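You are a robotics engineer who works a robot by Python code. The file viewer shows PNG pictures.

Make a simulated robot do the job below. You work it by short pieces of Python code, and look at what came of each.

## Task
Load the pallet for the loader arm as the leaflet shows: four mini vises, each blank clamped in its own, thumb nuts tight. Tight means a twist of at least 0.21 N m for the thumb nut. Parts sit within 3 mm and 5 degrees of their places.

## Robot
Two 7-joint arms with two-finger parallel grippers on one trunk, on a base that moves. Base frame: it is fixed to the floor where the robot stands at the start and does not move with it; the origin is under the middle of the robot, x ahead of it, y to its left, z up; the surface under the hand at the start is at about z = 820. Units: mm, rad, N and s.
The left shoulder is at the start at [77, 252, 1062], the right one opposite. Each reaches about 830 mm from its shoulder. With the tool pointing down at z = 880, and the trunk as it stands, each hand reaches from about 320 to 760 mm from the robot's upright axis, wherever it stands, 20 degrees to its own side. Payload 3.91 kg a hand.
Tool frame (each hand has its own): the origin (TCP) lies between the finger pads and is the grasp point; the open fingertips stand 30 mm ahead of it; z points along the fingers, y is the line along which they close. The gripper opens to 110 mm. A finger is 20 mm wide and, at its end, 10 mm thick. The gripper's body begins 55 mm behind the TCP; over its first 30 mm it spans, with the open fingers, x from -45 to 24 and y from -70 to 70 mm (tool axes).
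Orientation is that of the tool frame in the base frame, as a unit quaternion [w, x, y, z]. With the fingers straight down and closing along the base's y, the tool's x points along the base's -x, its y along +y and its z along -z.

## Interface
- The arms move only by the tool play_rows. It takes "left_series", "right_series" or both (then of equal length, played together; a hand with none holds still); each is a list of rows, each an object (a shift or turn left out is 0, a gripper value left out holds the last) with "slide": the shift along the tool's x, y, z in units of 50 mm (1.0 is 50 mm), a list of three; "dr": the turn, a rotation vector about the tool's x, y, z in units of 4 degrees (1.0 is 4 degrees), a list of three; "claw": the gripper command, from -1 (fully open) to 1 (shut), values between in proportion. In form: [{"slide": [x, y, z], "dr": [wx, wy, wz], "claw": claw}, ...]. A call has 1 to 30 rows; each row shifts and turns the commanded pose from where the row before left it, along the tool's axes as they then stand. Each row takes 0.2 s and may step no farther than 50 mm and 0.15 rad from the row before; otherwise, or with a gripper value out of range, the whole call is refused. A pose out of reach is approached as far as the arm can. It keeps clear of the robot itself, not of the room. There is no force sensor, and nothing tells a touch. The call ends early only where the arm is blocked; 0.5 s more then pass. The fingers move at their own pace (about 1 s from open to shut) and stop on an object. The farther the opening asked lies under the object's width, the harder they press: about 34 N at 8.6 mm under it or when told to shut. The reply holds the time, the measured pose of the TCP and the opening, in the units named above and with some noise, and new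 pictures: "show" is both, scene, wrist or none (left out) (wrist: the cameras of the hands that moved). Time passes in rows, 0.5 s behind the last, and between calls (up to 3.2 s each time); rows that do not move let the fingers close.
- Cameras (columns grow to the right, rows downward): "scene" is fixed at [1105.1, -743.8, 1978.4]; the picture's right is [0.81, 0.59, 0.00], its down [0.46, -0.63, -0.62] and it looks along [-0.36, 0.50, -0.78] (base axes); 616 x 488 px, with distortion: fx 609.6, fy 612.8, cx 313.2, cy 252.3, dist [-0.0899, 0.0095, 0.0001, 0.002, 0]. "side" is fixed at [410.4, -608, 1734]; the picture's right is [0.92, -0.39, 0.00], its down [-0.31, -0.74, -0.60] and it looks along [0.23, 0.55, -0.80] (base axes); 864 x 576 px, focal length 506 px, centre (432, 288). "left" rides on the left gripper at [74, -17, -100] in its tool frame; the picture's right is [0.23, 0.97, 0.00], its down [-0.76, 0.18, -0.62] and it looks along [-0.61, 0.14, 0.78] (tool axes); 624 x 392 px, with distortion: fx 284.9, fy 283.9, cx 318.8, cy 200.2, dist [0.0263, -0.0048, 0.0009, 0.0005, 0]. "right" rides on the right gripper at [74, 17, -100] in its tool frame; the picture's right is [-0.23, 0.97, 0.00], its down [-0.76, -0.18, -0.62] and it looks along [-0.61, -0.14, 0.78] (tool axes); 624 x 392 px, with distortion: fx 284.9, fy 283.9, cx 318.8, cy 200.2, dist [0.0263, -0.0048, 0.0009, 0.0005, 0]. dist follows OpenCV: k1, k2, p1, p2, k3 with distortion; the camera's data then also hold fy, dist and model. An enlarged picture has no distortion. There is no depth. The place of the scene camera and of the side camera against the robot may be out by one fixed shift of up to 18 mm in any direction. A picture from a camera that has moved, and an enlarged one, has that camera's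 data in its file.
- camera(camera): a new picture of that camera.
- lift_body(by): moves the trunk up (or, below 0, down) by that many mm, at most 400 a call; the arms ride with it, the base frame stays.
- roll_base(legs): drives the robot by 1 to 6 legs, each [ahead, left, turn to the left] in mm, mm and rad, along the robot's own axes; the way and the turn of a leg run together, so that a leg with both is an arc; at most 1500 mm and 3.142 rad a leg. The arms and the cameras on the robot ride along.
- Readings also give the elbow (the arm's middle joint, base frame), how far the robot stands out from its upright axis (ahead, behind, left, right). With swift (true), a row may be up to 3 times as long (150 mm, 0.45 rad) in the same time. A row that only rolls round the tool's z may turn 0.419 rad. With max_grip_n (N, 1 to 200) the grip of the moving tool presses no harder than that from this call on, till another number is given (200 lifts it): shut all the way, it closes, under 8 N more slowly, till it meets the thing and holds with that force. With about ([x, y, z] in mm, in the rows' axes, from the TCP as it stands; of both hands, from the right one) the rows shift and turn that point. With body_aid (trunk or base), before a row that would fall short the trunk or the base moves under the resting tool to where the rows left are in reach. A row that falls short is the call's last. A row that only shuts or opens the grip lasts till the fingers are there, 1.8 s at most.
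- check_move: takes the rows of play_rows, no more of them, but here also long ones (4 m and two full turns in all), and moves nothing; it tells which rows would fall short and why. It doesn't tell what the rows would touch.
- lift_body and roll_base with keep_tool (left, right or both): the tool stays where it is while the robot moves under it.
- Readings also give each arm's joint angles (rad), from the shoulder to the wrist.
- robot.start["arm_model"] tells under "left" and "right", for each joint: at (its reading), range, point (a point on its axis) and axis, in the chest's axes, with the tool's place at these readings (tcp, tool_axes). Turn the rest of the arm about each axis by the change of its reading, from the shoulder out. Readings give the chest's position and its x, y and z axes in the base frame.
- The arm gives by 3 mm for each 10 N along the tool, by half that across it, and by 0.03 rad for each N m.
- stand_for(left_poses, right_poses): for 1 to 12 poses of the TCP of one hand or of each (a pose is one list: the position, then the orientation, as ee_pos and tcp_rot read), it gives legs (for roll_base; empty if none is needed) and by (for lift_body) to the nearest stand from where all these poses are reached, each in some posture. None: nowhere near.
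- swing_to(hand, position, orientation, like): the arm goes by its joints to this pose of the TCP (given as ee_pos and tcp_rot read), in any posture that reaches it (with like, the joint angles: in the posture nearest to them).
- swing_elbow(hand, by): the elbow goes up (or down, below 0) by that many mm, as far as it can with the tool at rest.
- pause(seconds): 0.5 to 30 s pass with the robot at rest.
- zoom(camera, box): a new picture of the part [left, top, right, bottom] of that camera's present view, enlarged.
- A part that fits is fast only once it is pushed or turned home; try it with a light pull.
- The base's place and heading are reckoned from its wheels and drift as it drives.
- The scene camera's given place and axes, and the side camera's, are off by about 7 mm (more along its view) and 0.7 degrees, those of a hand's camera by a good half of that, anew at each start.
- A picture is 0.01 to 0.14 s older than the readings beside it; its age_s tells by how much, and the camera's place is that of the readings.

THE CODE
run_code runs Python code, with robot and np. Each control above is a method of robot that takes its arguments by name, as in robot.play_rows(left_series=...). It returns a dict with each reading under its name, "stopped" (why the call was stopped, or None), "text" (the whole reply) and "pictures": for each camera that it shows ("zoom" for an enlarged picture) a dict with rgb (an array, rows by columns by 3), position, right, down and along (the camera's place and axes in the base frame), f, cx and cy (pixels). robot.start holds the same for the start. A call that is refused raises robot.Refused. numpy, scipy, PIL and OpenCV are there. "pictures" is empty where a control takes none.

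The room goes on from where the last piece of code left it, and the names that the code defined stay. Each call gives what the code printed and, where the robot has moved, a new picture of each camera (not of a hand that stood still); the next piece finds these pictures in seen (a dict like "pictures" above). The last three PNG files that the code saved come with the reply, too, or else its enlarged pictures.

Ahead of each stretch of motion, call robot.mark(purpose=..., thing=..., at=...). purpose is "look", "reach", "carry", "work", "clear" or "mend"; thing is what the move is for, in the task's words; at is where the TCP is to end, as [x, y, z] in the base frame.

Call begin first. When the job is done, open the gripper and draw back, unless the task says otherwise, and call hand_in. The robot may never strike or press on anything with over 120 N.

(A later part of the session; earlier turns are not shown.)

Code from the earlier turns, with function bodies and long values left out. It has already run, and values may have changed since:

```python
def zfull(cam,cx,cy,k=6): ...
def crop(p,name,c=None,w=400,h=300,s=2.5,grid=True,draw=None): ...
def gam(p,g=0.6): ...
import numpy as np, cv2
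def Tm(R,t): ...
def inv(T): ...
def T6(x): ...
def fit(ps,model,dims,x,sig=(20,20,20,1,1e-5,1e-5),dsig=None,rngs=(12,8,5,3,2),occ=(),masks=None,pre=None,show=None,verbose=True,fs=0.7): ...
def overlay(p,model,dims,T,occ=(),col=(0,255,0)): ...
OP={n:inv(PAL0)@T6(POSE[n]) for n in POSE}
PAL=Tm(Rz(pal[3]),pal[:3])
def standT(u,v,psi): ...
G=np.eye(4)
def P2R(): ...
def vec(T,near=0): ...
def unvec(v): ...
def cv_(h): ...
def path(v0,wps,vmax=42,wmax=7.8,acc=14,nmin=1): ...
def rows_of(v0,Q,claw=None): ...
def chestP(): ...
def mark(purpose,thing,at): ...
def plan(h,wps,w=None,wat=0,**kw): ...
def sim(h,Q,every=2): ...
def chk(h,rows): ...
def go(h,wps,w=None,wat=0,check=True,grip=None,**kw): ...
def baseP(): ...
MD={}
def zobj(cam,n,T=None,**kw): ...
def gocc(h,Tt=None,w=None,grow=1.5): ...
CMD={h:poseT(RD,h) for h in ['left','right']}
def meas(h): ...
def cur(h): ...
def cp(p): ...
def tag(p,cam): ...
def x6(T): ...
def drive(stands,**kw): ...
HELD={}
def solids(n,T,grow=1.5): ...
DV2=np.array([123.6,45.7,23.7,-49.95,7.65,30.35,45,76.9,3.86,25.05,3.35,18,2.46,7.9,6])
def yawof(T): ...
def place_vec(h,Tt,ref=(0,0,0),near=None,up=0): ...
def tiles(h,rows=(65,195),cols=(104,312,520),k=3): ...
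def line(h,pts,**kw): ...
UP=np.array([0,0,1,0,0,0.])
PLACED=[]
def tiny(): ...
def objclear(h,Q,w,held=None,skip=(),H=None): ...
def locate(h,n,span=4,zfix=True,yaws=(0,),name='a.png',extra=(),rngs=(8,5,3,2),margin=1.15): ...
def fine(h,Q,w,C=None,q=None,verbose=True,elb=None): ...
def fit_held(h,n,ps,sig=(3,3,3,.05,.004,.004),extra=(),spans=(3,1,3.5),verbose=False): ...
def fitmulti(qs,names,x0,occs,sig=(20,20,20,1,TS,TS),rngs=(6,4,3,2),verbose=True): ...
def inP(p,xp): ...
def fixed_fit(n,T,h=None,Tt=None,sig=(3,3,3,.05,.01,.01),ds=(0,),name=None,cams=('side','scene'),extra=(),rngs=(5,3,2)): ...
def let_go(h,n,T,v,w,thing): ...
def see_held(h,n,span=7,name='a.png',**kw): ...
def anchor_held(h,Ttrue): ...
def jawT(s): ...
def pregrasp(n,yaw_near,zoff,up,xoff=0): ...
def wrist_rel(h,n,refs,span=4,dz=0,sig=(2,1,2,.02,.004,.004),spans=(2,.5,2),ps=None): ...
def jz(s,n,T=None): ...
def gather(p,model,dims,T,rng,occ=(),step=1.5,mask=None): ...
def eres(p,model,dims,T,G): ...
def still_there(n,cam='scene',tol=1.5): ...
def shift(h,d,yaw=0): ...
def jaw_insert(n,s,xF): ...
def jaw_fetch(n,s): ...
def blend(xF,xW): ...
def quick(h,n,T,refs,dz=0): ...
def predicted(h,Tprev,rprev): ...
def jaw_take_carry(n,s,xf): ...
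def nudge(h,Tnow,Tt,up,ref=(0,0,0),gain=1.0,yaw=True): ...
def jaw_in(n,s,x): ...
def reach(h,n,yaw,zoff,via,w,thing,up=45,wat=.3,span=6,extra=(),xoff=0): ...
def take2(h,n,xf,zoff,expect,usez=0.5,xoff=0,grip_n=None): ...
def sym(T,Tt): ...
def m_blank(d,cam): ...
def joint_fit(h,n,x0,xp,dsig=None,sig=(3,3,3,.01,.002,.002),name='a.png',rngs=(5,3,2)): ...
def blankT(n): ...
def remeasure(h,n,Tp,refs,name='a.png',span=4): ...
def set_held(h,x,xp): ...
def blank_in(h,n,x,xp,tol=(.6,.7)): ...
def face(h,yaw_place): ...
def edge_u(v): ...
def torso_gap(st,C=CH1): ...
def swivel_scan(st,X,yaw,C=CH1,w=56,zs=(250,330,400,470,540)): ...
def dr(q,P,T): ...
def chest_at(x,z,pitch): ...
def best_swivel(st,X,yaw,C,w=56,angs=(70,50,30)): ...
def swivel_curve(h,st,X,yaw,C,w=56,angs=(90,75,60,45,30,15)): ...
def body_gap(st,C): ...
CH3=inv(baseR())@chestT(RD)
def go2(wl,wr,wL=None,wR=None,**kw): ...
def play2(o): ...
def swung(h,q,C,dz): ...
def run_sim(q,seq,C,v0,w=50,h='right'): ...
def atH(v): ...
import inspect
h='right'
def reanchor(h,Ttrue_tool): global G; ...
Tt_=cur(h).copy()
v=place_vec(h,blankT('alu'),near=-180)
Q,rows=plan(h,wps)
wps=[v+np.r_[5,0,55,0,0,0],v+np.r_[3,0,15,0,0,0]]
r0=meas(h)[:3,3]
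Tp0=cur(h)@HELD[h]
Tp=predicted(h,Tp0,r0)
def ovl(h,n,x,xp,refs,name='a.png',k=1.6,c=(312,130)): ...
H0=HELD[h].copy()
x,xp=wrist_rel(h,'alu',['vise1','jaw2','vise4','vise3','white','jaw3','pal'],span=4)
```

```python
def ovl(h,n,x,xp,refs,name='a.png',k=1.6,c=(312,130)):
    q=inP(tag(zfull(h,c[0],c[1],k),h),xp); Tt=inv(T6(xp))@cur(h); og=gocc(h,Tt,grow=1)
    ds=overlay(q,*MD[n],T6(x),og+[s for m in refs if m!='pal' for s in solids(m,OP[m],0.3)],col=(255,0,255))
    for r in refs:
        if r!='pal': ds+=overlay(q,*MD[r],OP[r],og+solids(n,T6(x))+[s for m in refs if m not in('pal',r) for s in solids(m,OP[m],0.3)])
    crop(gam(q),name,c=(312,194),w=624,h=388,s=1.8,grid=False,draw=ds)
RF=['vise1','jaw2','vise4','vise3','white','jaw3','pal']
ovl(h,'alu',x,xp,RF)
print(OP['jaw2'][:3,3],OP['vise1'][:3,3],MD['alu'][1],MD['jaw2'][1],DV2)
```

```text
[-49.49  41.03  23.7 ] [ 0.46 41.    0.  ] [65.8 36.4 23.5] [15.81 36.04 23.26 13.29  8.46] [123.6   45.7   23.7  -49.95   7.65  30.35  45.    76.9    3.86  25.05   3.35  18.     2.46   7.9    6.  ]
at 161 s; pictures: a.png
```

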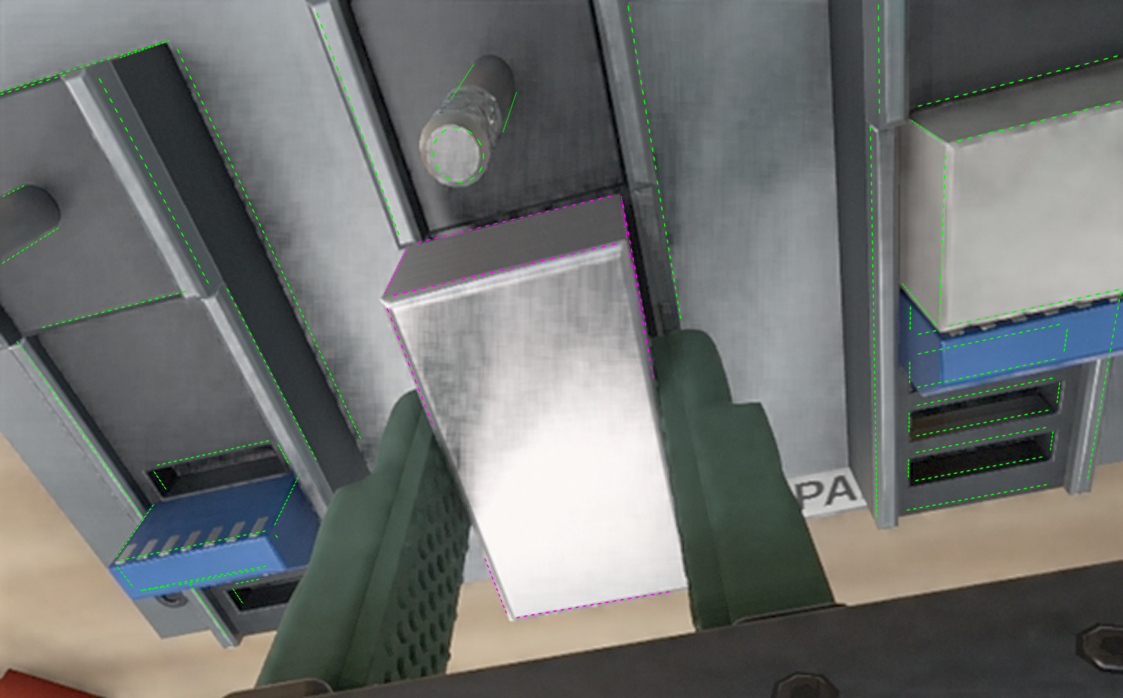

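```python
def blank_in_w(h,n,x,xp,refs,tol=(.7,.8)):
    Tt=blankT(n); x=x.copy(); x[4:]=0; Tn=T6(x)
    for k in range(3):
        Tp=nudge(h,Tn,Tt@Tm(np.eye(3),[.1,0,0]),7.8 if k==0 else 7.3,gain=1 if k==0 else .8)
        x,xp=wrist_rel(h,n,refs,span=3); x[4:]=0; Tn=T6(x); e=x[:3]-Tt[:3,3]; print('  error',e,'by readings',Tp[:3,3]-Tt[:3,3])
        if abs(e[0])<tol[0] and abs(e[1])<tol[1]: break
    else: raise Exception('not centred')
    return x,xp,e
def blank_down(h,n,x,e,refs):
    Tt=blankT(n); Tn=T6(x)
    c=cv_(h); lat=np.r_[e[:2]*.7,0,0,0,0]; v=c-UP*(e[2]-0.3)-lat; r0=meas(h)[:3,3]
    line(h,[c-UP*z-lat for z in np.array((.2,.45,.7,.9,1))*(e[2]+2.5)])
    Tp=predicted(h,Tn,r0); x,xp=wrist_rel(h,n,refs,span=4); e=x[:3]-Tt[:3,3]; print('  seat',e,'by readings',Tp[:3,3]-Tt[:3,3])
    return v,x,xp,e
x,xp,e=blank_in_w(h,'alu',x,xp,RF)
ovl(h,'alu',x,xp,RF+['jaw1'])
```

```text
right cmd [  -7.5    40.7    68.57 -179.42    0.      0.  ] meas-cmd [ 0.39  0.67  0.12  0.14  0.38 -0.53] grip 35.2 
   q [ 1.8  -0.15 -1.86  1.61 -1.66  1.29  2.29] elbow [ 164. -200.  349.] ('elbow', 66, 'elbow', 271) chest z 1222.8 t 162.1
  held alu [-0.25 -0.32 36.87] yaw -0.53 tilt [ 0.06 -0.04] score 96 147
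  wrist alu [-8.14 39.88 31.28] [ 0.24  0.06 -0.12] shift [0.21 1.1  0.41] [-0.19  0.01  0.07]
  error [-0.25 -1.12  7.58] by readings [0.27 0.45 8.72]
right cmd [  -7.61   40.47   67.87 -179.69    0.      0.  ] meas-cmd [ 0.69  0.83 -0.58 -0.28  0.3  -0.29] grip 35.2 
   q [ 1.79 -0.15 -1.86  1.6  -1.66  1.29  2.29] elbow [ 164. -201.  346.] ('elbow', 65, 'elbow', 270) chest z 1222.8 t 162.8
  held alu [-0.33 -0.38 37.06] yaw -0.6 tilt [ 0.07 -0.06] score 96 147
  wrist alu [-7.22 40.32 30.  ] [-0.31  0.04 -0.14] shift [-0.76  0.55  0.77] [0.02 0.04 0.08]
  error [ 0.67 -0.69  6.3 ] by readings [-0.06 -1.19  6.18]
at 163 s; pictures: scene, right, side, a.png
```

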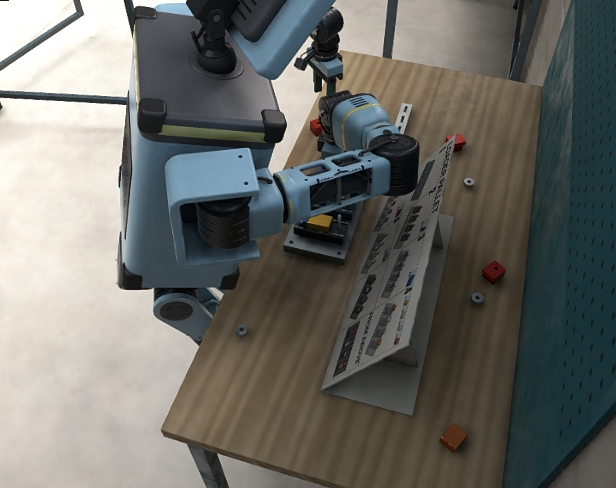

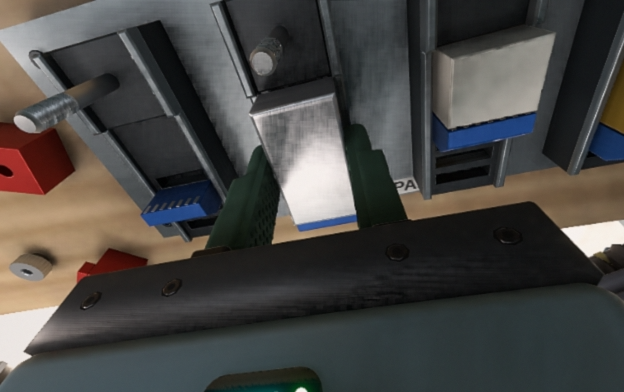

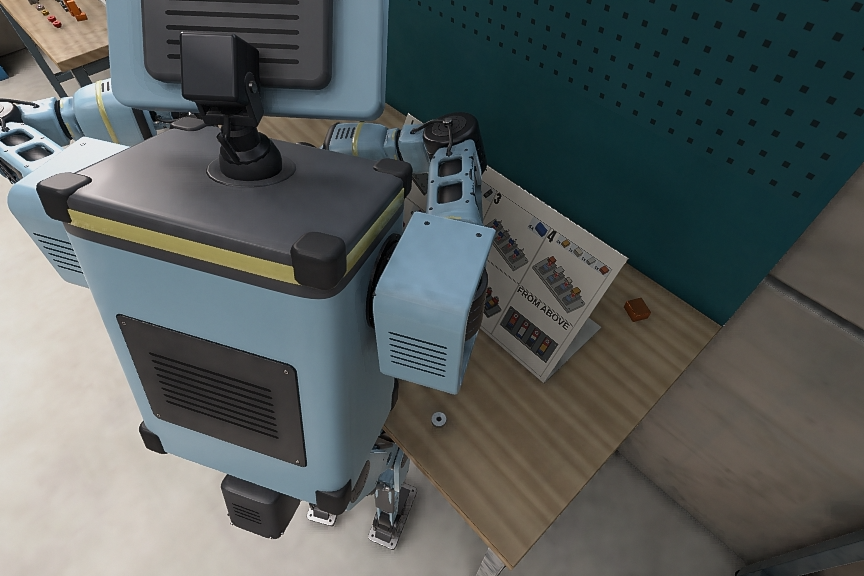

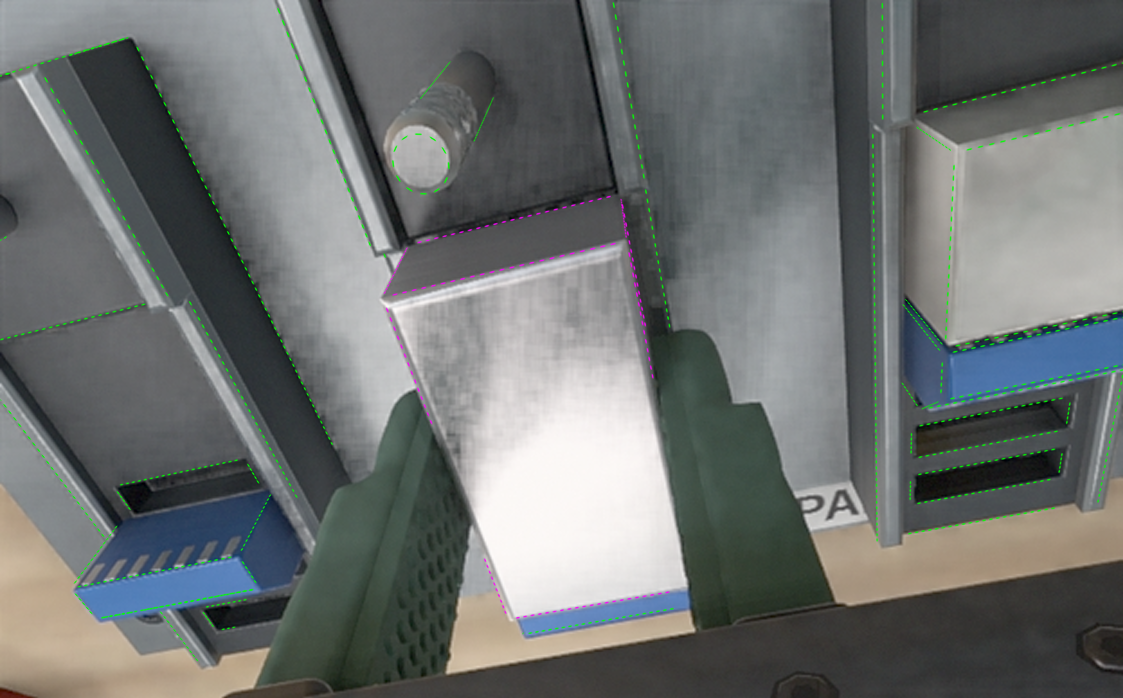

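```python
v,x,xp,e=blank_down(h,'alu',x,np.array([0.7,-0.6,6.3]),RF)
ovl(h,'alu',x,xp,RF+['jaw1'])
```

```text
right cmd [  -8.1    40.89   59.07 -179.69    0.      0.  ] meas-cmd [ 0.34  1.03  2.52 -0.17  0.11 -0.02] grip 35.2 
   q [ 1.78 -0.16 -1.87  1.59 -1.67  1.28  2.29] elbow [ 164. -198.  340.] ('elbow', 65, 'elbow', 273) chest z 1222.3 t 163.9
  held alu [ 0.    0.1  34.95] yaw -0.09 tilt [ 0.13 -0.07] score 109 147
  wrist alu [-8.46 41.17 25.14] [-0.05  0.09 -0.11] shift [ 0.55 -0.33 -1.05] [0.27 0.04 0.04]
  seat [-0.57  0.17  1.44] by readings [-0.16 -0.07  0.6 ]
at 164 s; pictures: scene, right, side, a.png
```

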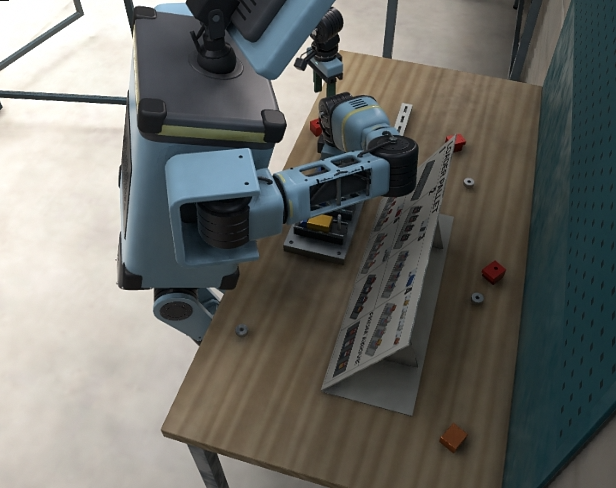

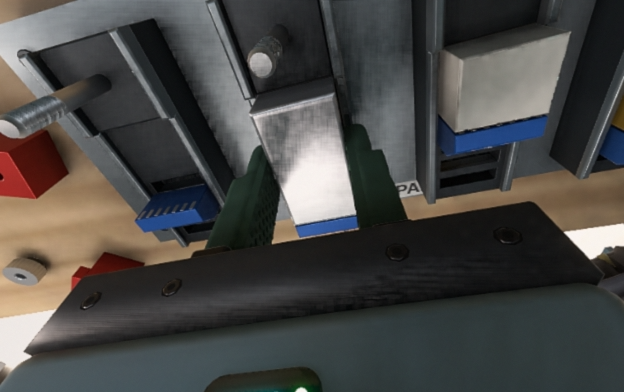

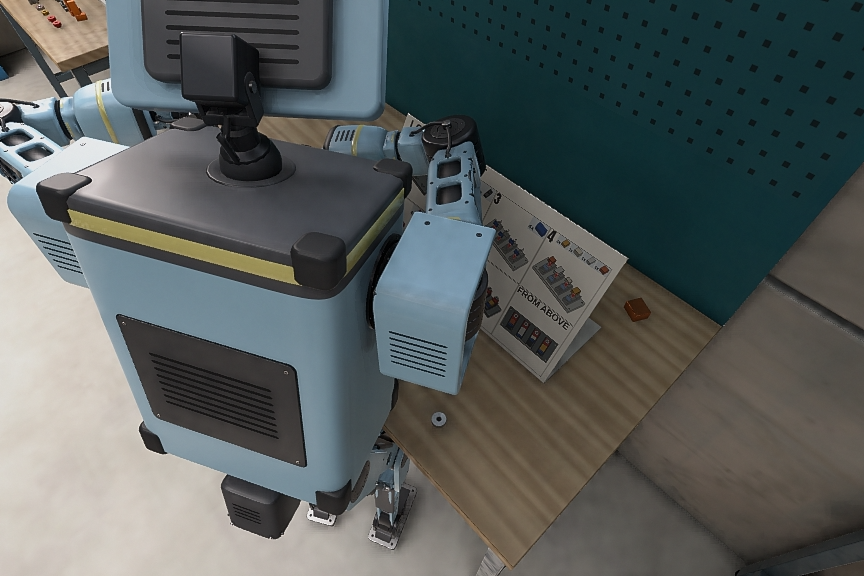

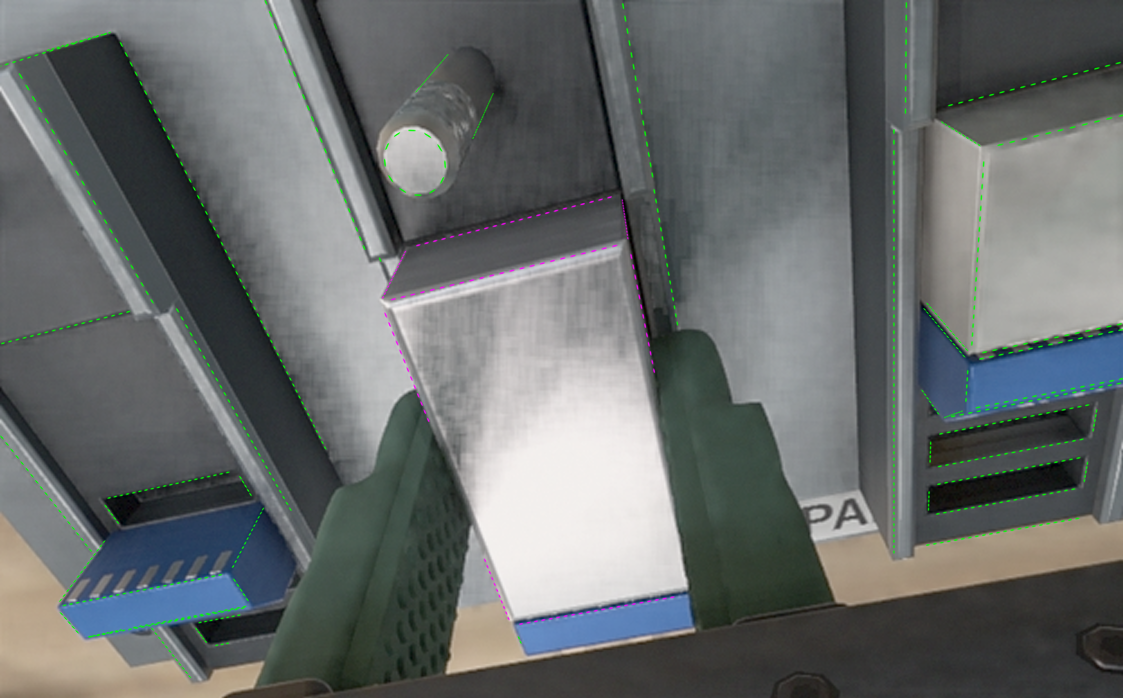

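```python
Tal=blankT('alu')@Tm(np.eye(3),[-.2,0,0])
let_go(h,'alu',Tal,v,50,'alu blank')
shift(h,-xp[:3]*np.array([1,1,0]))
print(cv_(h),meas(h)[:3,3])
print(still_there('copper'), x6(OP['copper']), np.degrees(yawof(OP['copper'])), MD['copper'][1])
g=pregrasp('copper',-117,37,0); print(g)
wps=[[-8,41,125,-180],[50,-100,230,-170],[215,-330,335,-145],[345,-560,305,-122],[393,-575,150,-117],g+UP*48]
Q,rows=plan(h,wps); print(len(rows)); objclear(h,Q,52); out,q=fine(h,Q,52); print(chk(h,rows[:30]))
tiny()
```

```text
released alu 50.3
[  -8.65   41.22   61.87 -179.69    0.      0.  ] [-8.39 40.76 59.49]
  there? copper [ 0.31 -0.18] 162 196
True [ 393.12 -542.7   -22.91    1.1    -0.      0.  ] 63.19579882312371 [41.8 36.4 23.5]
[ 393.12 -542.7    14.09 -116.8     0.      0.  ]
29
 gaps [(7.9, 'alu'), (18.2, 'vise1'), (21.2, 'jaw1'), (21.4, 'jaw3')] leaflet 48
 leaflet: hand [108. 122. 140. 144. 142. 137. 132. 130. 131. 120. 107.  92.  78.  68.  62.  61.  61.  57.  52.  47.  53.  66.  80.  77.  82.  81.  75.  68.  64.] 
          arm [ 77.  90. 109. 123. 134. 142. 147. 151. 152. 152. 151. 155. 163. 169. 173. 174. 171. 171. 171. 171. 170. 152. 128. 105.  85.  65.  46.  34.  30.] 
 wall 23.0 err 0.0 q [ 1.72  1.47 -1.79  1.55 -1.58  1.21 -0.49] elbow [ 140. -683.  360.]
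True
at 165 s; pictures: scene, right, side, z.png
```

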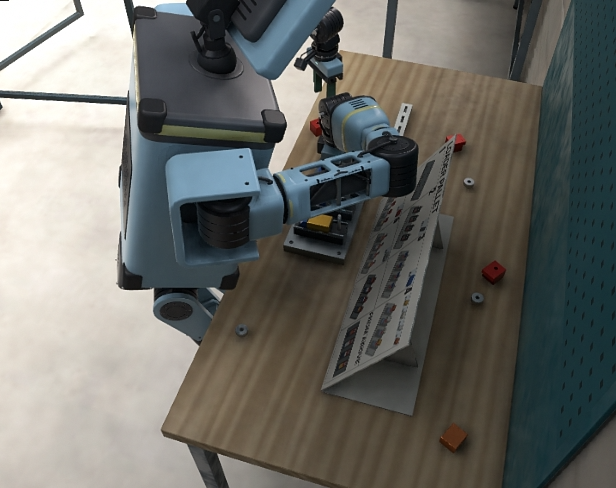

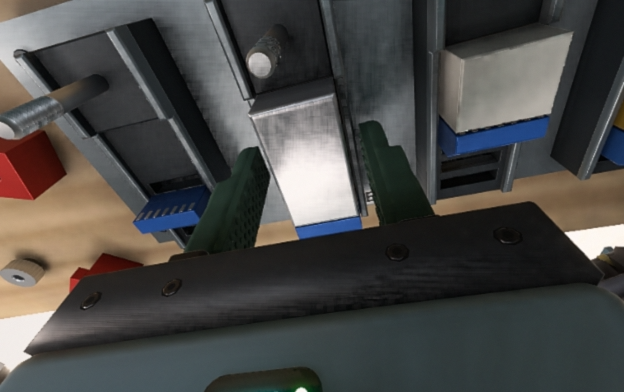

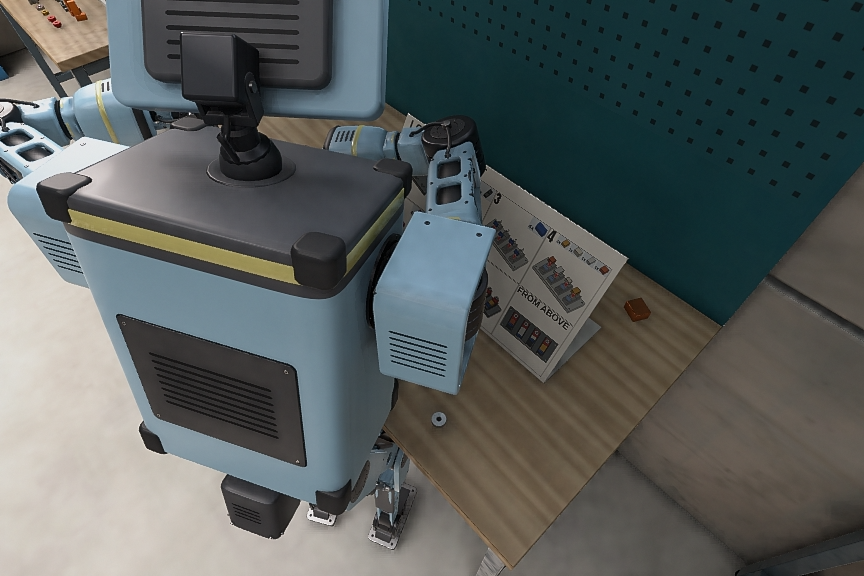

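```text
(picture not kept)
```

```python
def seat_check(h,n,refs,x0=(0,0,0),name='a.png',sig=(3,3,3,.05,.03,.03)):
    xp=fitmulti([cp(p) for p in tiles(h)],refs,list(x0),gocc(h)+solids(n,OP[n]),sig=(20,20,20,1,.001,.001),rngs=(7,5,3,2),verbose=False)
    Tt=inv(T6(xp))@cur(h); occ=gocc(h,Tt,grow=1)+[s for m in PLACED if m!=n and np.linalg.norm(OP[m][:2,3]-OP[n][:2,3])<140 for s in solids(m,OP[m],0.3)]
    q=inP(zobj(h,n,T6(xp)@OP[n],margin=1.3,kmax=4.5),xp)
    x,_=fit([q],*MD[n],x6(OP[n]),sig=sig,rngs=(6,4,3,2),occ=occ); print('  seat',n,x[:3]-OP[n][:3,3],'shift',xp[:3])
    if name: crop(gam(q),name,c=(312,194),w=624,h=388,s=1.2,grid=False,draw=overlay(q,*MD[n],T6(x),occ))
    return x,xp
x,xp=seat_check(h,'alu',RF)
```

```text
fit [-10.04  40.85  23.72] [ 0.52 -0.37  1.65]  | [(153, 0.26)]
  seat alu [-1.95 -0.16  0.02] shift [ 0.08 -0.07  1.41]
at 165 s; pictures: a.png
```

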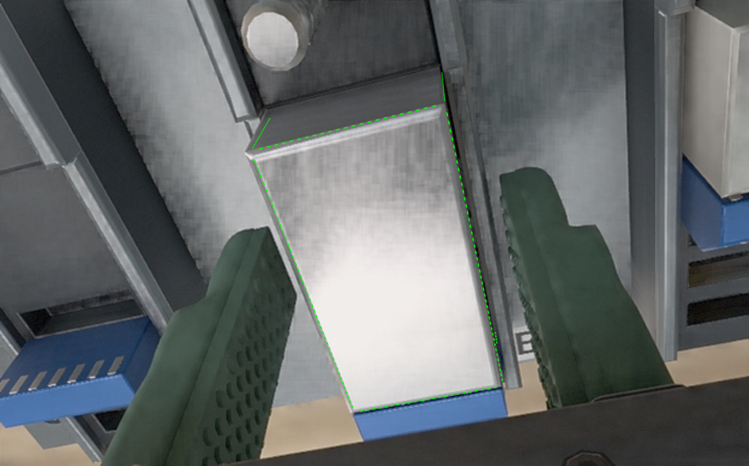

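```python
shift(h,[0,0,-2.0])
wps=[[-8.6,41,125,-180],[50,-100,230,-170],[215,-330,335,-145],[345,-560,305,-122],[393,-572,170,-117],[393,-555,105,-117]]
Q,rows=plan(h,wps); print(len(rows)); objclear(h,Q,52); out,q=fine(h,Q,52)
mark('reach','copper blank',g)
go(h,wps,w=56,wat=.3)
x,xf=locate(h,'copper',span=8,name='b.png',margin=1.5)
```

```text
28
 gaps [(7.9, 'alu'), (16.1, 'vise1'), (21.2, 'jaw1'), (21.4, 'jaw3')] leaflet 47
 leaflet: hand [107. 121. 140. 145. 143. 138. 133. 130. 132. 121. 108.  94.  79.  69.  63.  61.  60.  58.  52.  47.  51.  65.  79.  79.  81.  78.  77.  76.] 
          arm [ 77.  89. 109. 123. 134. 142. 146. 150. 152. 152. 151. 154. 163. 169. 172. 175. 171. 171. 171. 171. 171. 155. 131. 108.  86.  69.  56.  50.] 
 wall 23.0 err 0.0 q [ 1.79  1.52 -1.73  1.58 -1.58  1.33 -0.52] elbow [ 127. -694.  367.]
right cmd [ 393. -555.  105. -117.    0.    0.] meas-cmd [ 1.03 -0.15 -1.71 -0.03  0.19 -0.17] grip 56.3 
   q [ 1.62  1.53 -1.55  1.59 -1.58  1.34 -0.52] elbow [ 128. -694.  366.] ('fore', 57, 'cam', 22) chest z 1221.4 t 170.6
  fit [ 396.13 -540.88  -22.15] [62.85  0.07 -0.03]  | [(186, 0.26)]
  locate copper z fixed [2.98 1.74 0.  ] -0.75  z free [3.01 1.83 0.76]
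at 171 s; pictures: scene, right, side, b.png
```

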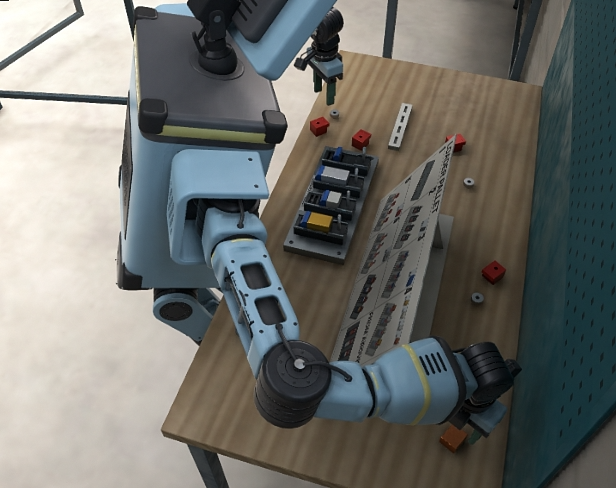

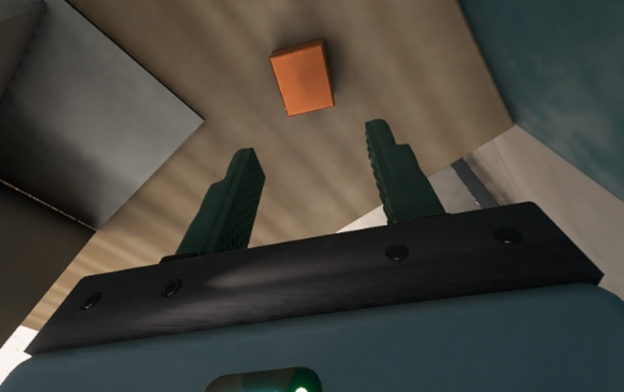

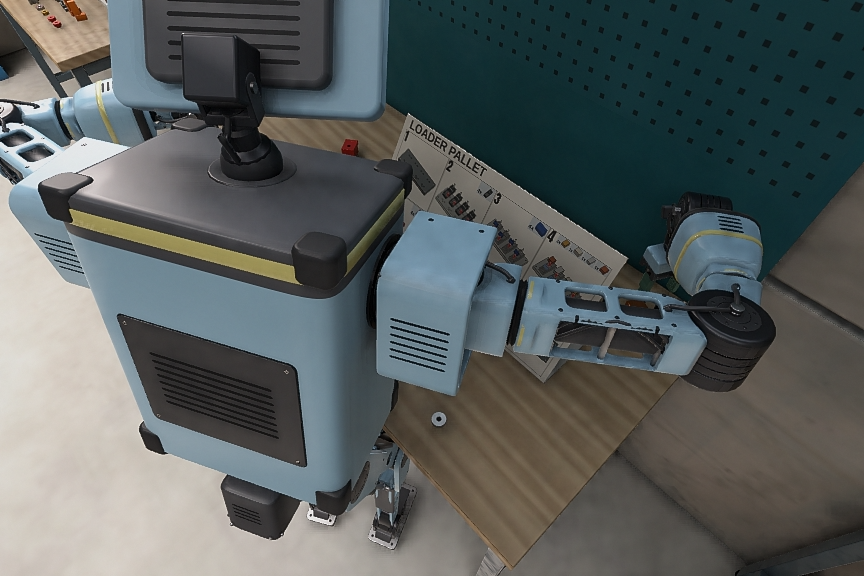

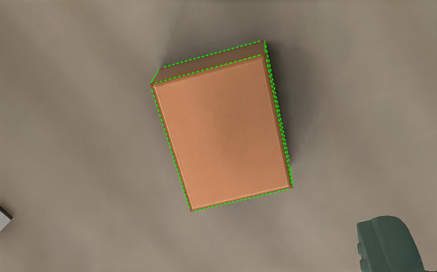

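```python
g=pregrasp('copper',-117,37,0)
Q=path(cv_(h),[g+UP*25,g],vmax=25,acc=11); out,q=fine(h,Q,56)
back=[g+UP*30,[393,-570,160,-117],[345,-560,305,-122],[215,-330,335,-145],[70,-80,240,-170],[30,20,150,-175]]
q2=run_sim(q,[('back',back)],chestP(),g,w=36)
```

```text
leaflet: hand [72. 68. 63. 59. 57. 56.] 
          arm [44. 35. 31. 27. 29. 30.] 
 wall 23.0 err 0.0 q [ 1.48  1.41 -1.65  1.49 -1.6   1.11 -0.5 ] elbow [ 150. -674.  342.]
  back: rows 27 hand 49 arm 28 (end 71) wall 23 err 0.0 q [ 1.82 -0.   -1.63  1.72 -1.62  1.52  2.16] elbow [ 198. -238.  358.]
at 171 s; pictures: none, as the robot has not moved
```

```python
g=take2(h,'copper',xf,37,35.3)
H0=HELD[h].copy()
xv=fit_held(h,'copper',[zobj(h,'copper',cur(h)@HELD[h],margin=1.3,kmax=4.5)],sig=(2,1,2,.02,.004,.004),spans=(3,.5,3))
out,q=fine(h,[cv_(h)],36); tiny()
```

```text
gaps [(10.2, 'copper')] leaflet 57
right cmd [ 393.12 -542.7    14.09 -117.15    0.      0.  ] meas-cmd [ 3.76  2.79  2.19  0.13  0.19 -0.17] grip 35.4 
   q [ 1.46  1.41 -1.61  1.48 -1.59  1.11 -0.5 ] elbow [ 152. -670.  339.] ('fore', 25, 'cam', 17) chest z 1221.4 t 172.8
  held copper [-0.32 -0.11 39.09] yaw 0.02 tilt [ 0.06 -0.06] score 83 117
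 leaflet: hand [57.] 
          arm [29.] 
 wall 23.0 err 0.0 q [ 1.45  1.41 -1.62  1.49 -1.6   1.11 -0.49] elbow [ 150. -674.  341.]
at 173 s; pictures: scene, right, side, z.png
```

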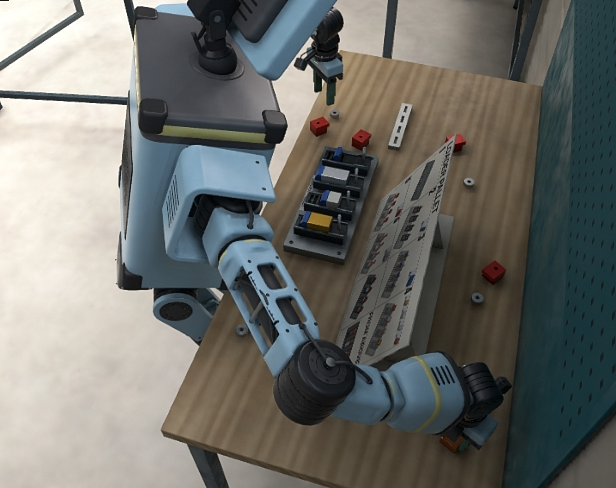

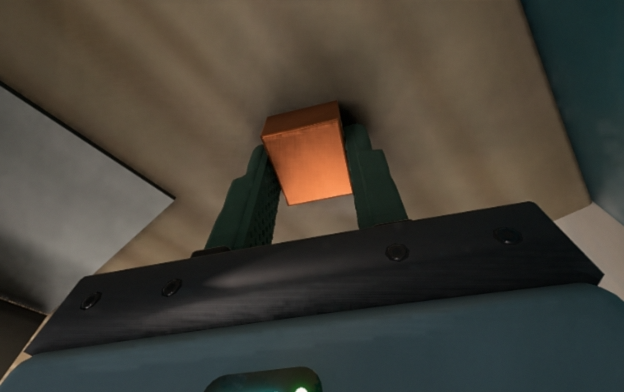

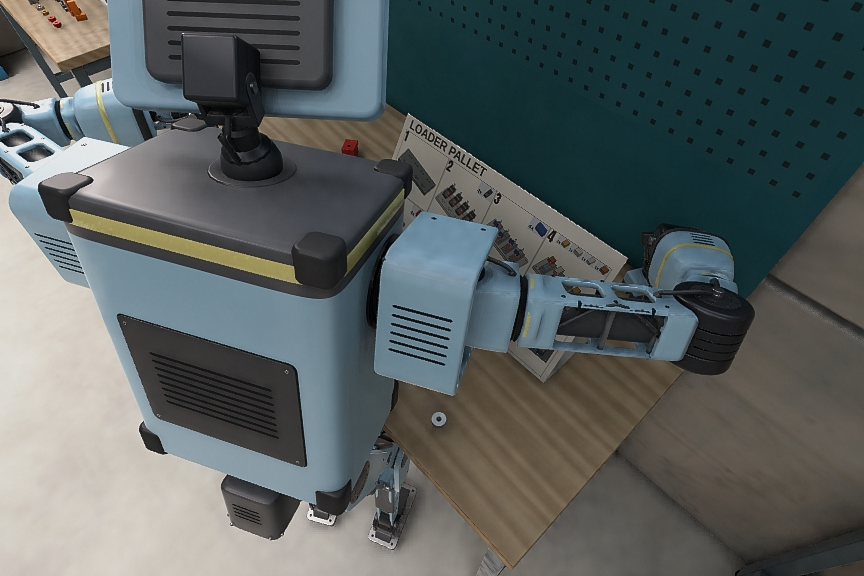

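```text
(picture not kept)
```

```python
face(h,-180)
c=cv_(h)
back=[c+UP*30,[393,-570,160,-117],[345,-560,305,-122],[215,-330,335,-145],[100,-80,250,-172],[85,60,160,-190]]
Q,rows=plan(h,back); print(len(rows)); objclear(h,Q,35.4,held='copper'); out,q=fine(h,Q,36); print(chk(h,rows[:30]))
v=place_vec(h,blankT('copper'),near=-180); print(v)
q2=run_sim(q,[('st0 from C',[v+UP*60,v])],chestP(),Q[-1],w=36)
for F in [(-248,-245,42),(-240,-235,40),(-240,-232,38),(-236,-228,36)]:
    CF=standT(*F)@inv(standT(*baseP()))@chestP(); A=standT(*F)@inv(standT(*baseP()))
    v0=vec(A@unvec(Q[-1]),-178); print(F,'gap',round(body_gap(F,CH3)),v0[:4])
    run_sim(q,[('st0',[v+UP*60,v])],CF,v0,w=36)
```

```text
28
 gaps [(45.3, 'vise1'), (45.3, 'vise4'), (64.0, 'vise3'), (74.1, 'white')] leaflet 41
 leaflet: hand [ 59.  63.  73.  78.  79.  77.  84.  71.  55.  48.  53.  57.  59.  61.  64.  70.  78.  88.  98. 107. 113. 116. 107.  97.  87.  79.  74.  71.] 
          arm [ 28.  31.  43.  68.  88. 109. 133. 157. 172. 173. 172. 169. 167. 164. 155. 151. 135. 123. 119. 120. 118. 115. 110. 103.  94.  84.  78.  76.] 
 wall 23.0 err 0.0 q [ 1.83 -0.03 -1.6   1.47 -1.6   1.54  2.2 ] elbow [ 192. -229.  362.]
True
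[   4.46  123.54   62.79 -180.08    0.      0.  ]
  st0 from C: rows 7 hand 80 arm 78 (end 96) wall 261 err 0.0 q [ 1.64 -0.34 -1.71  1.14 -1.74  1.42  2.03] elbow [ 111. -162.  303.]
(-248, -245, 42) gap 28 [   2.69  101.59  160.   -177.84]
  st0: rows 5 hand 98 arm 71 (end 71) wall 284 err 0.0 q [ 1.68 -0.11 -1.72  1.27 -1.71  1.4   2.14] elbow [ 143. -146.  310.]
(-240, -235, 40) gap 25 [  22.63  102.63  160.   -179.84]
  st0: rows 5 hand 98 arm 67 (end 67) wall 275 err 0.0 q [ 1.68 -0.14 -1.72  1.29 -1.72  1.4   2.16] elbow [ 147. -145.  309.]
(-240, -232, 38) gap 30 [  34.25   96.26  160.   -181.84]
  st0: rows 6 hand 98 arm 73 (end 73) wall 272 err 0.0 q [ 1.68 -0.18 -1.73  1.27 -1.72  1.4   2.13] elbow [ 140. -148.  309.]
(-236, -228, 36) gap 31 [  49.54   90.49  160.   -183.84]
  st0: rows 6 hand 98 arm 76 (end 76) wall 267 err 0.0 q [ 1.68 -0.21 -1.73  1.25 -1.71  1.4   2.12] elbow [ 137. -150.  309.]
at 173 s; pictures: scene, side
```

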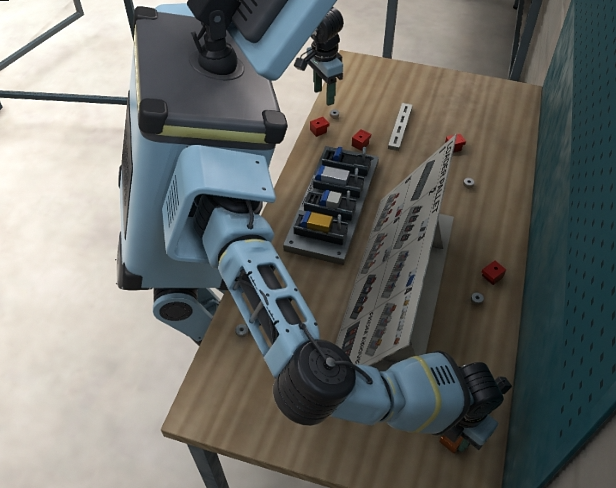

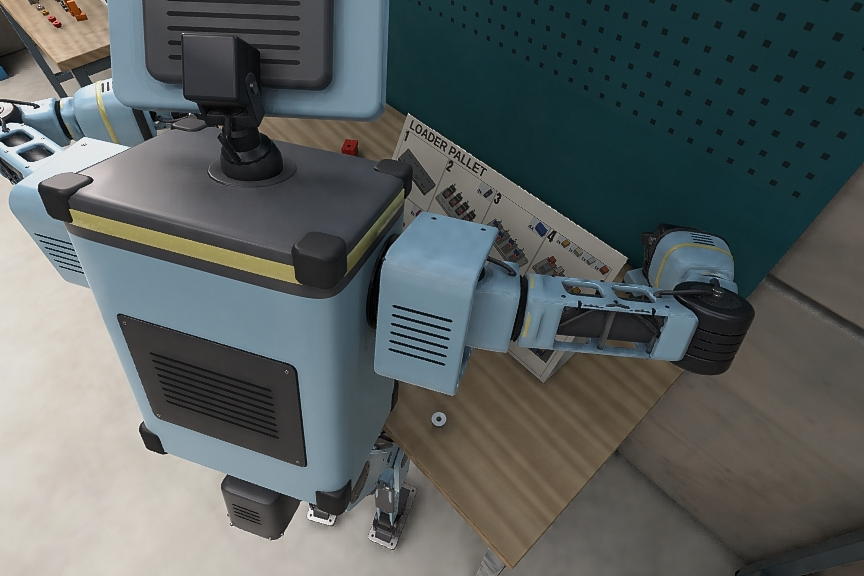

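```python
def chk_long(h,wps,v0=None):
    v0=cv_(h) if v0 is None else v0
    Q=np.array([np.r_[p,np.zeros(6-len(p))] for p in wps],float)
    r=robot.check_move(**{h+'_series':rows_of(v0,Q)}); print(r['text']); return r
r=chk_long(h,back[:-1]+[[40,60,160,-178],v+UP*60,v+UP*15,v-UP*3])
tiny()
```

```text
right hand would fall short: row 7, 8, 9 (row 7: the arm would meet the robot's body; short by 5.0 mm and 0.0 rad; no clear posture reaches the last pose from here; it does with the base 100.0 mm ahead and 0.0 to the left; it does with the tool turned by [0.244, 0.087, 0.0] rad about the base axes; with body_aid the robot looks for a place from which the rows are in reach)
at 173 s; pictures: scene, side, z.png
```

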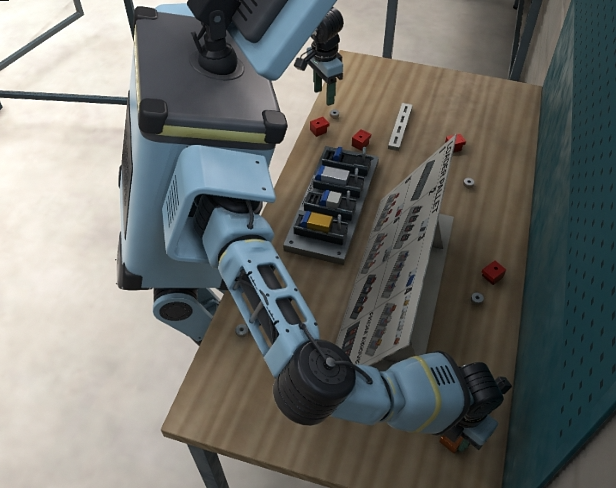

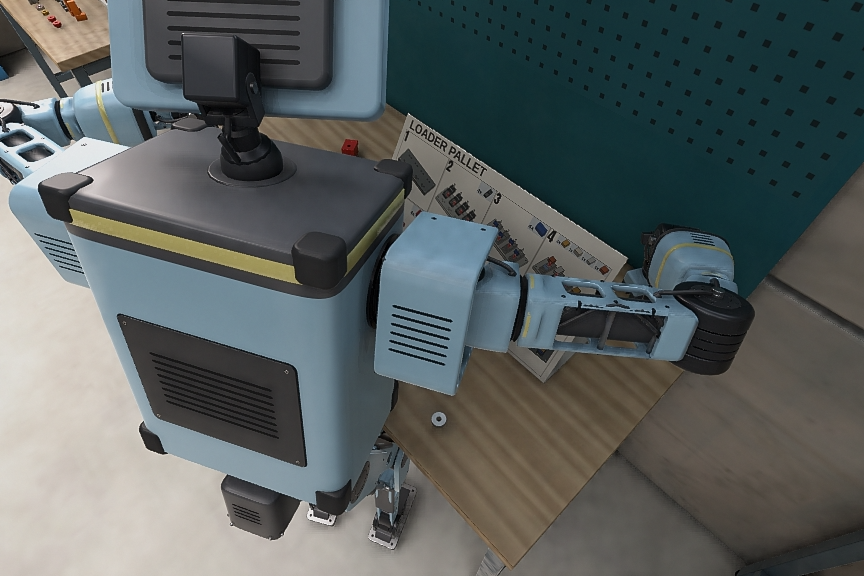

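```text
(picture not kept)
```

```python
print(x6(OP['red4']),np.degrees(yawof(OP['red4'])),OP['nut4'][:3,3],MD['red4'][1])
for F in [tuple(baseP()),(-248,-245,42),(-240,-232,38),(-240,-250,38),(-240,-200,38),(-246,-215,42)]:
    print(np.round(F),'gap',round(body_gap(F,CH3)))
    print('   red4 end',swivel_curve('right',F,[421,-122,28],-35.5,CH3)[0])
    print('   nut4',swivel_curve('right',F,[394.8,-198.8,13],-80,CH3,w=45)[0])
    A=standT(*F)@inv(standT(*baseP())); CF=A@chestP(); v0=vec(A@unvec(Q[-1]),-178); run_sim(q,[('st0',[v+UP*60,v])],CF,v0,w=36)
```

```text
[ 423.89 -117.59  -20.97    0.95   -0.     -0.  ] 54.45255420514584 [ 394.77 -198.79  -17.97] [16.4, -19.6, -27.6, 35.5, 31.5, 20, 4.5]
[-233. -226.   30.] gap 43
   red4 end [(90, 1), (75, 18), (60, 27), (45, 29), (35, 31), (35, 30)]
   nut4 [(90, 1), (75, 13), (60, 19), (45, 22), (39, 22), (39, 22)]
  st0: rows 7 hand 80 arm 78 (end 96) wall 261 err 0.0 q [ 1.64 -0.34 -1.71  1.14 -1.74  1.42  2.03] elbow [ 111. -162.  303.]
[-248 -245   42] gap 28
   red4 end [(90, 3), (75, 27), (60, 43), (45, 45), (39, 45), (39, 45)]
   nut4 [(90, 0), (75, 25), (60, 29), (45, 31), (45, 31), (44, 31)]
  st0: rows 5 hand 98 arm 71 (end 71) wall 284 err 0.0 q [ 1.68 -0.11 -1.72  1.27 -1.71  1.4   2.14] elbow [ 143. -146.  310.]
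[-240 -232   38] gap 30
   red4 end [(90, 5), (75, 25), (60, 41), (45, 43), (38, 43), (38, 43)]
   nut4 [(90, -2), (75, 23), (60, 27), (45, 30), (43, 30), (43, 30)]
  st0: rows 6 hand 98 arm 73 (end 73) wall 272 err 0.0 q [ 1.68 -0.18 -1.73  1.27 -1.72  1.4   2.13] elbow [ 140. -148.  309.]
[-240 -250   38] gap 29
   red4 end [(90, 4), (75, 23), (60, 38), (45, 41), (37, 41), (37, 41)]
   nut4 [(90, 0), (75, 24), (60, 28), (45, 30), (42, 29), (42, 30)]
  st0: rows 6 hand 98 arm 82 (end 86) wall 273 err 0.0 q [ 1.67 -0.23 -1.72  1.16 -1.7   1.4   2.08] elbow [ 125. -155.  309.]
[-240 -200   38] gap 31
   red4 end [(90, 5), (75, 29), (60, 43), (45, 47), (40, 47), (40, 47)]
   nut4 [(90, -1), (75, 20), (60, 26), (45, 30), (45, 30), (45, 30)]
  st0: rows 6 hand 98 arm 54 (end 54) wall 267 err 0.0 q [ 1.68 -0.09 -1.74  1.44 -1.74  1.4   2.22] elbow [ 164. -135.  309.]
[-246 -215   42] gap 27
   red4 end [(90, 2), (75, 31), (60, 46), (45, 49), (41, 49), (41, 49)]
   nut4 [(90, 0), (75, 23), (60, 28), (47, 32), (47, 32), (47, 32)]
  st0: rows 5 hand 98 arm 52 (end 52) wall 272 err 0.0 q [ 1.69 -0.03 -1.73  1.44 -1.73  1.4   2.23] elbow [ 166. -133.  310.]
at 173 s; pictures: none, as the robot has not moved
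```

```python
F=(-243,-228,40); print(body_gap(F,CH3))
A=standT(*F)@inv(standT(*baseP())); vend=vec(inv(A)@unvec([6,112,150,-180]),-190); print(vend, vec(A@cur('left'),57))
back=[c+UP*30,[393,-570,160,-117],[345,-560,305,-122],[215,-330,335,-145],[95,-80,250,-172],vend]
mark('carry','copper blank to its vise',v)
Q,rows=plan(h,back); print(len(rows)); objclear(h,Q,35.4,held='copper'); out,q=fine(h,Q,36)
go(h,back)
```

```text
27.956970161334397
[  72.     64.74  150.   -190.16    0.      0.  ] [-193.33  271.35  140.32   57.      0.      0.  ]
28
 gaps [(35.3, 'vise1'), (35.3, 'vise4'), (60.3, 'vise3'), (64.3, 'alu')] leaflet 42
 leaflet: hand [ 59.  63.  74.  78.  79.  78.  83.  70.  54.  48.  53.  58.  59.  61.  65.  71.  80.  91. 101. 110. 116. 118. 109. 101.  93.  86.  80.  78.] 
          arm [ 28.  31.  44.  69.  88. 110. 135. 159. 172. 173. 171. 169. 167. 163. 154. 150. 134. 124. 122. 122. 120. 117. 112. 104.  94.  83.  77.  75.] 
 wall 23.0 err 0.0 q [ 1.83 -0.06 -1.63  1.46 -1.61  1.51  2.22] elbow [ 186. -222.  358.]
right cmd [  72.     64.74  150.   -190.16    0.      0.  ] meas-cmd [ 4.9   3.97  2.69 -0.09  0.16 -0.28] grip 35.4 
   q [ 1.86 -0.07 -1.66  1.44 -1.57  1.48  2.21] elbow [ 185. -220.  366.] ('elbow', 70, 'elbow', 253) chest z 1221.6 t 178.8
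at 179 s; pictures: scene, right, side
```

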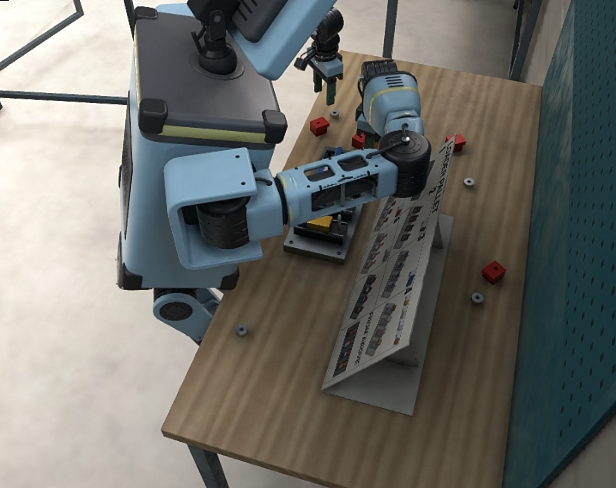

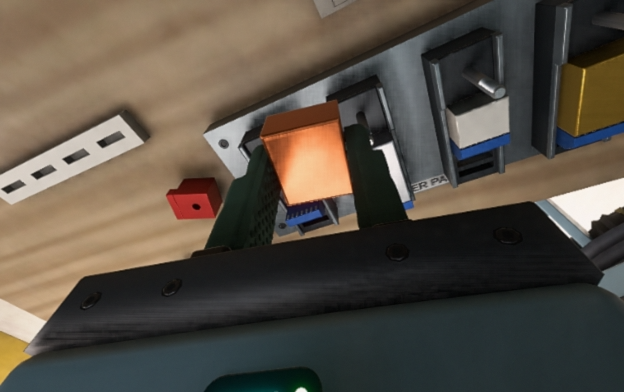

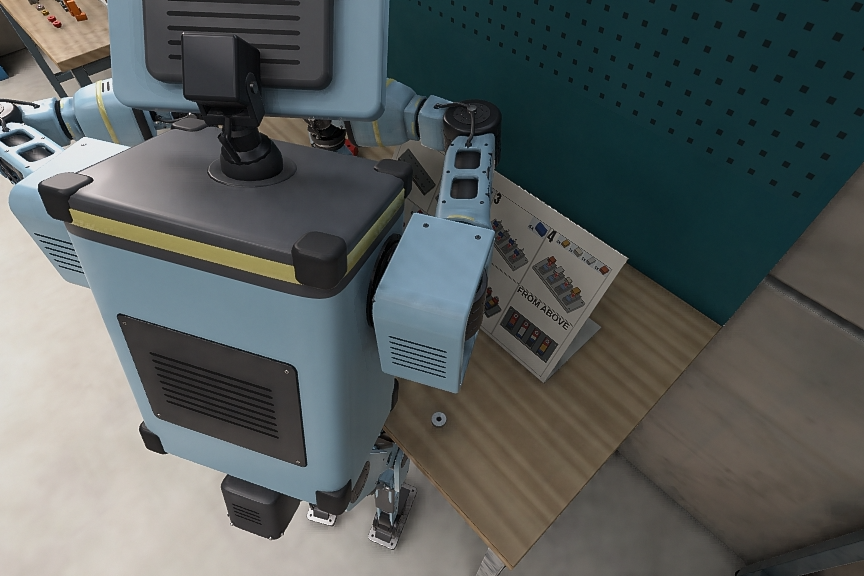

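```python
shift(h,meas(h)[:3,3]-cur(h)[:3,3])
mark('carry','copper blank to its vise',[6,112,150])
r=drive([F],keep_tool='left'); print(r['text'][:600]); print(baseP())
```

```text
legs [[-9.29  4.04  0.18]] now [-243.61 -233.03   39.92]
left cmd [-96.09 256.75 140.32  46.84   0.     0.  ] meas-cmd [-4.69  0.68 -0.43  0.01 -0.2  -0.16] grip 55.4 
   q [ 1.77  1.04 -1.59  2.03 -1.66  1.49 -2.03] elbow [-405.  317.  355.] ('finger', 286, 'body', 542) chest z 1221.9 t 181.0
right cmd [  10.    111.39  152.69 -180.08    0.      0.  ] meas-cmd [ 1.28  4.89  0.2  -0.23  0.21 -0.15] grip 35.4 
   q [ 1.86 -0.07 -1.66  1.44 -1.57  1.48  2.21] elbow [ 167. -148.  367.] ('elbow', 82, 'elbow', 272) chest z 1221.9 t 181.0
clock: 181.0
left_ee_pos: [307.5, 385.2, 980.6]
left_tcp_rot: [0.001, -0.55, 0.835, -0.002]
left_grip_width: 55.4
left_joint angles: [1.772, 1.044, -1.593, 2.033, -1.66, 1.492, -2.026]
left_elbow: [1.2, 337.7, 1195.3]
right_ee_pos: [460.9, 290.6, 993.6]
right_tcp_rot: [-0.002, 0.985, 0.17, 0.001]
right_grip_width: 35.4
right_joint angles: [1.859, -0.068, -1.656, 1.44, -1.574, 1.484, 2.208]
right_elbow: [697.4, 95.4, 1207.9]
trunk travel left (down, up): [-471.0, 44.0]
robot x, y, heading: [340.1, -124.6, 1.044]
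stands out: [484.0, 280.0, 592.0, 310.0]
chest position: [348.0, -106.0, 1221.9]
ch
[-243.61 -233.03   39.92]
at 181 s; pictures: scene, right, side
```

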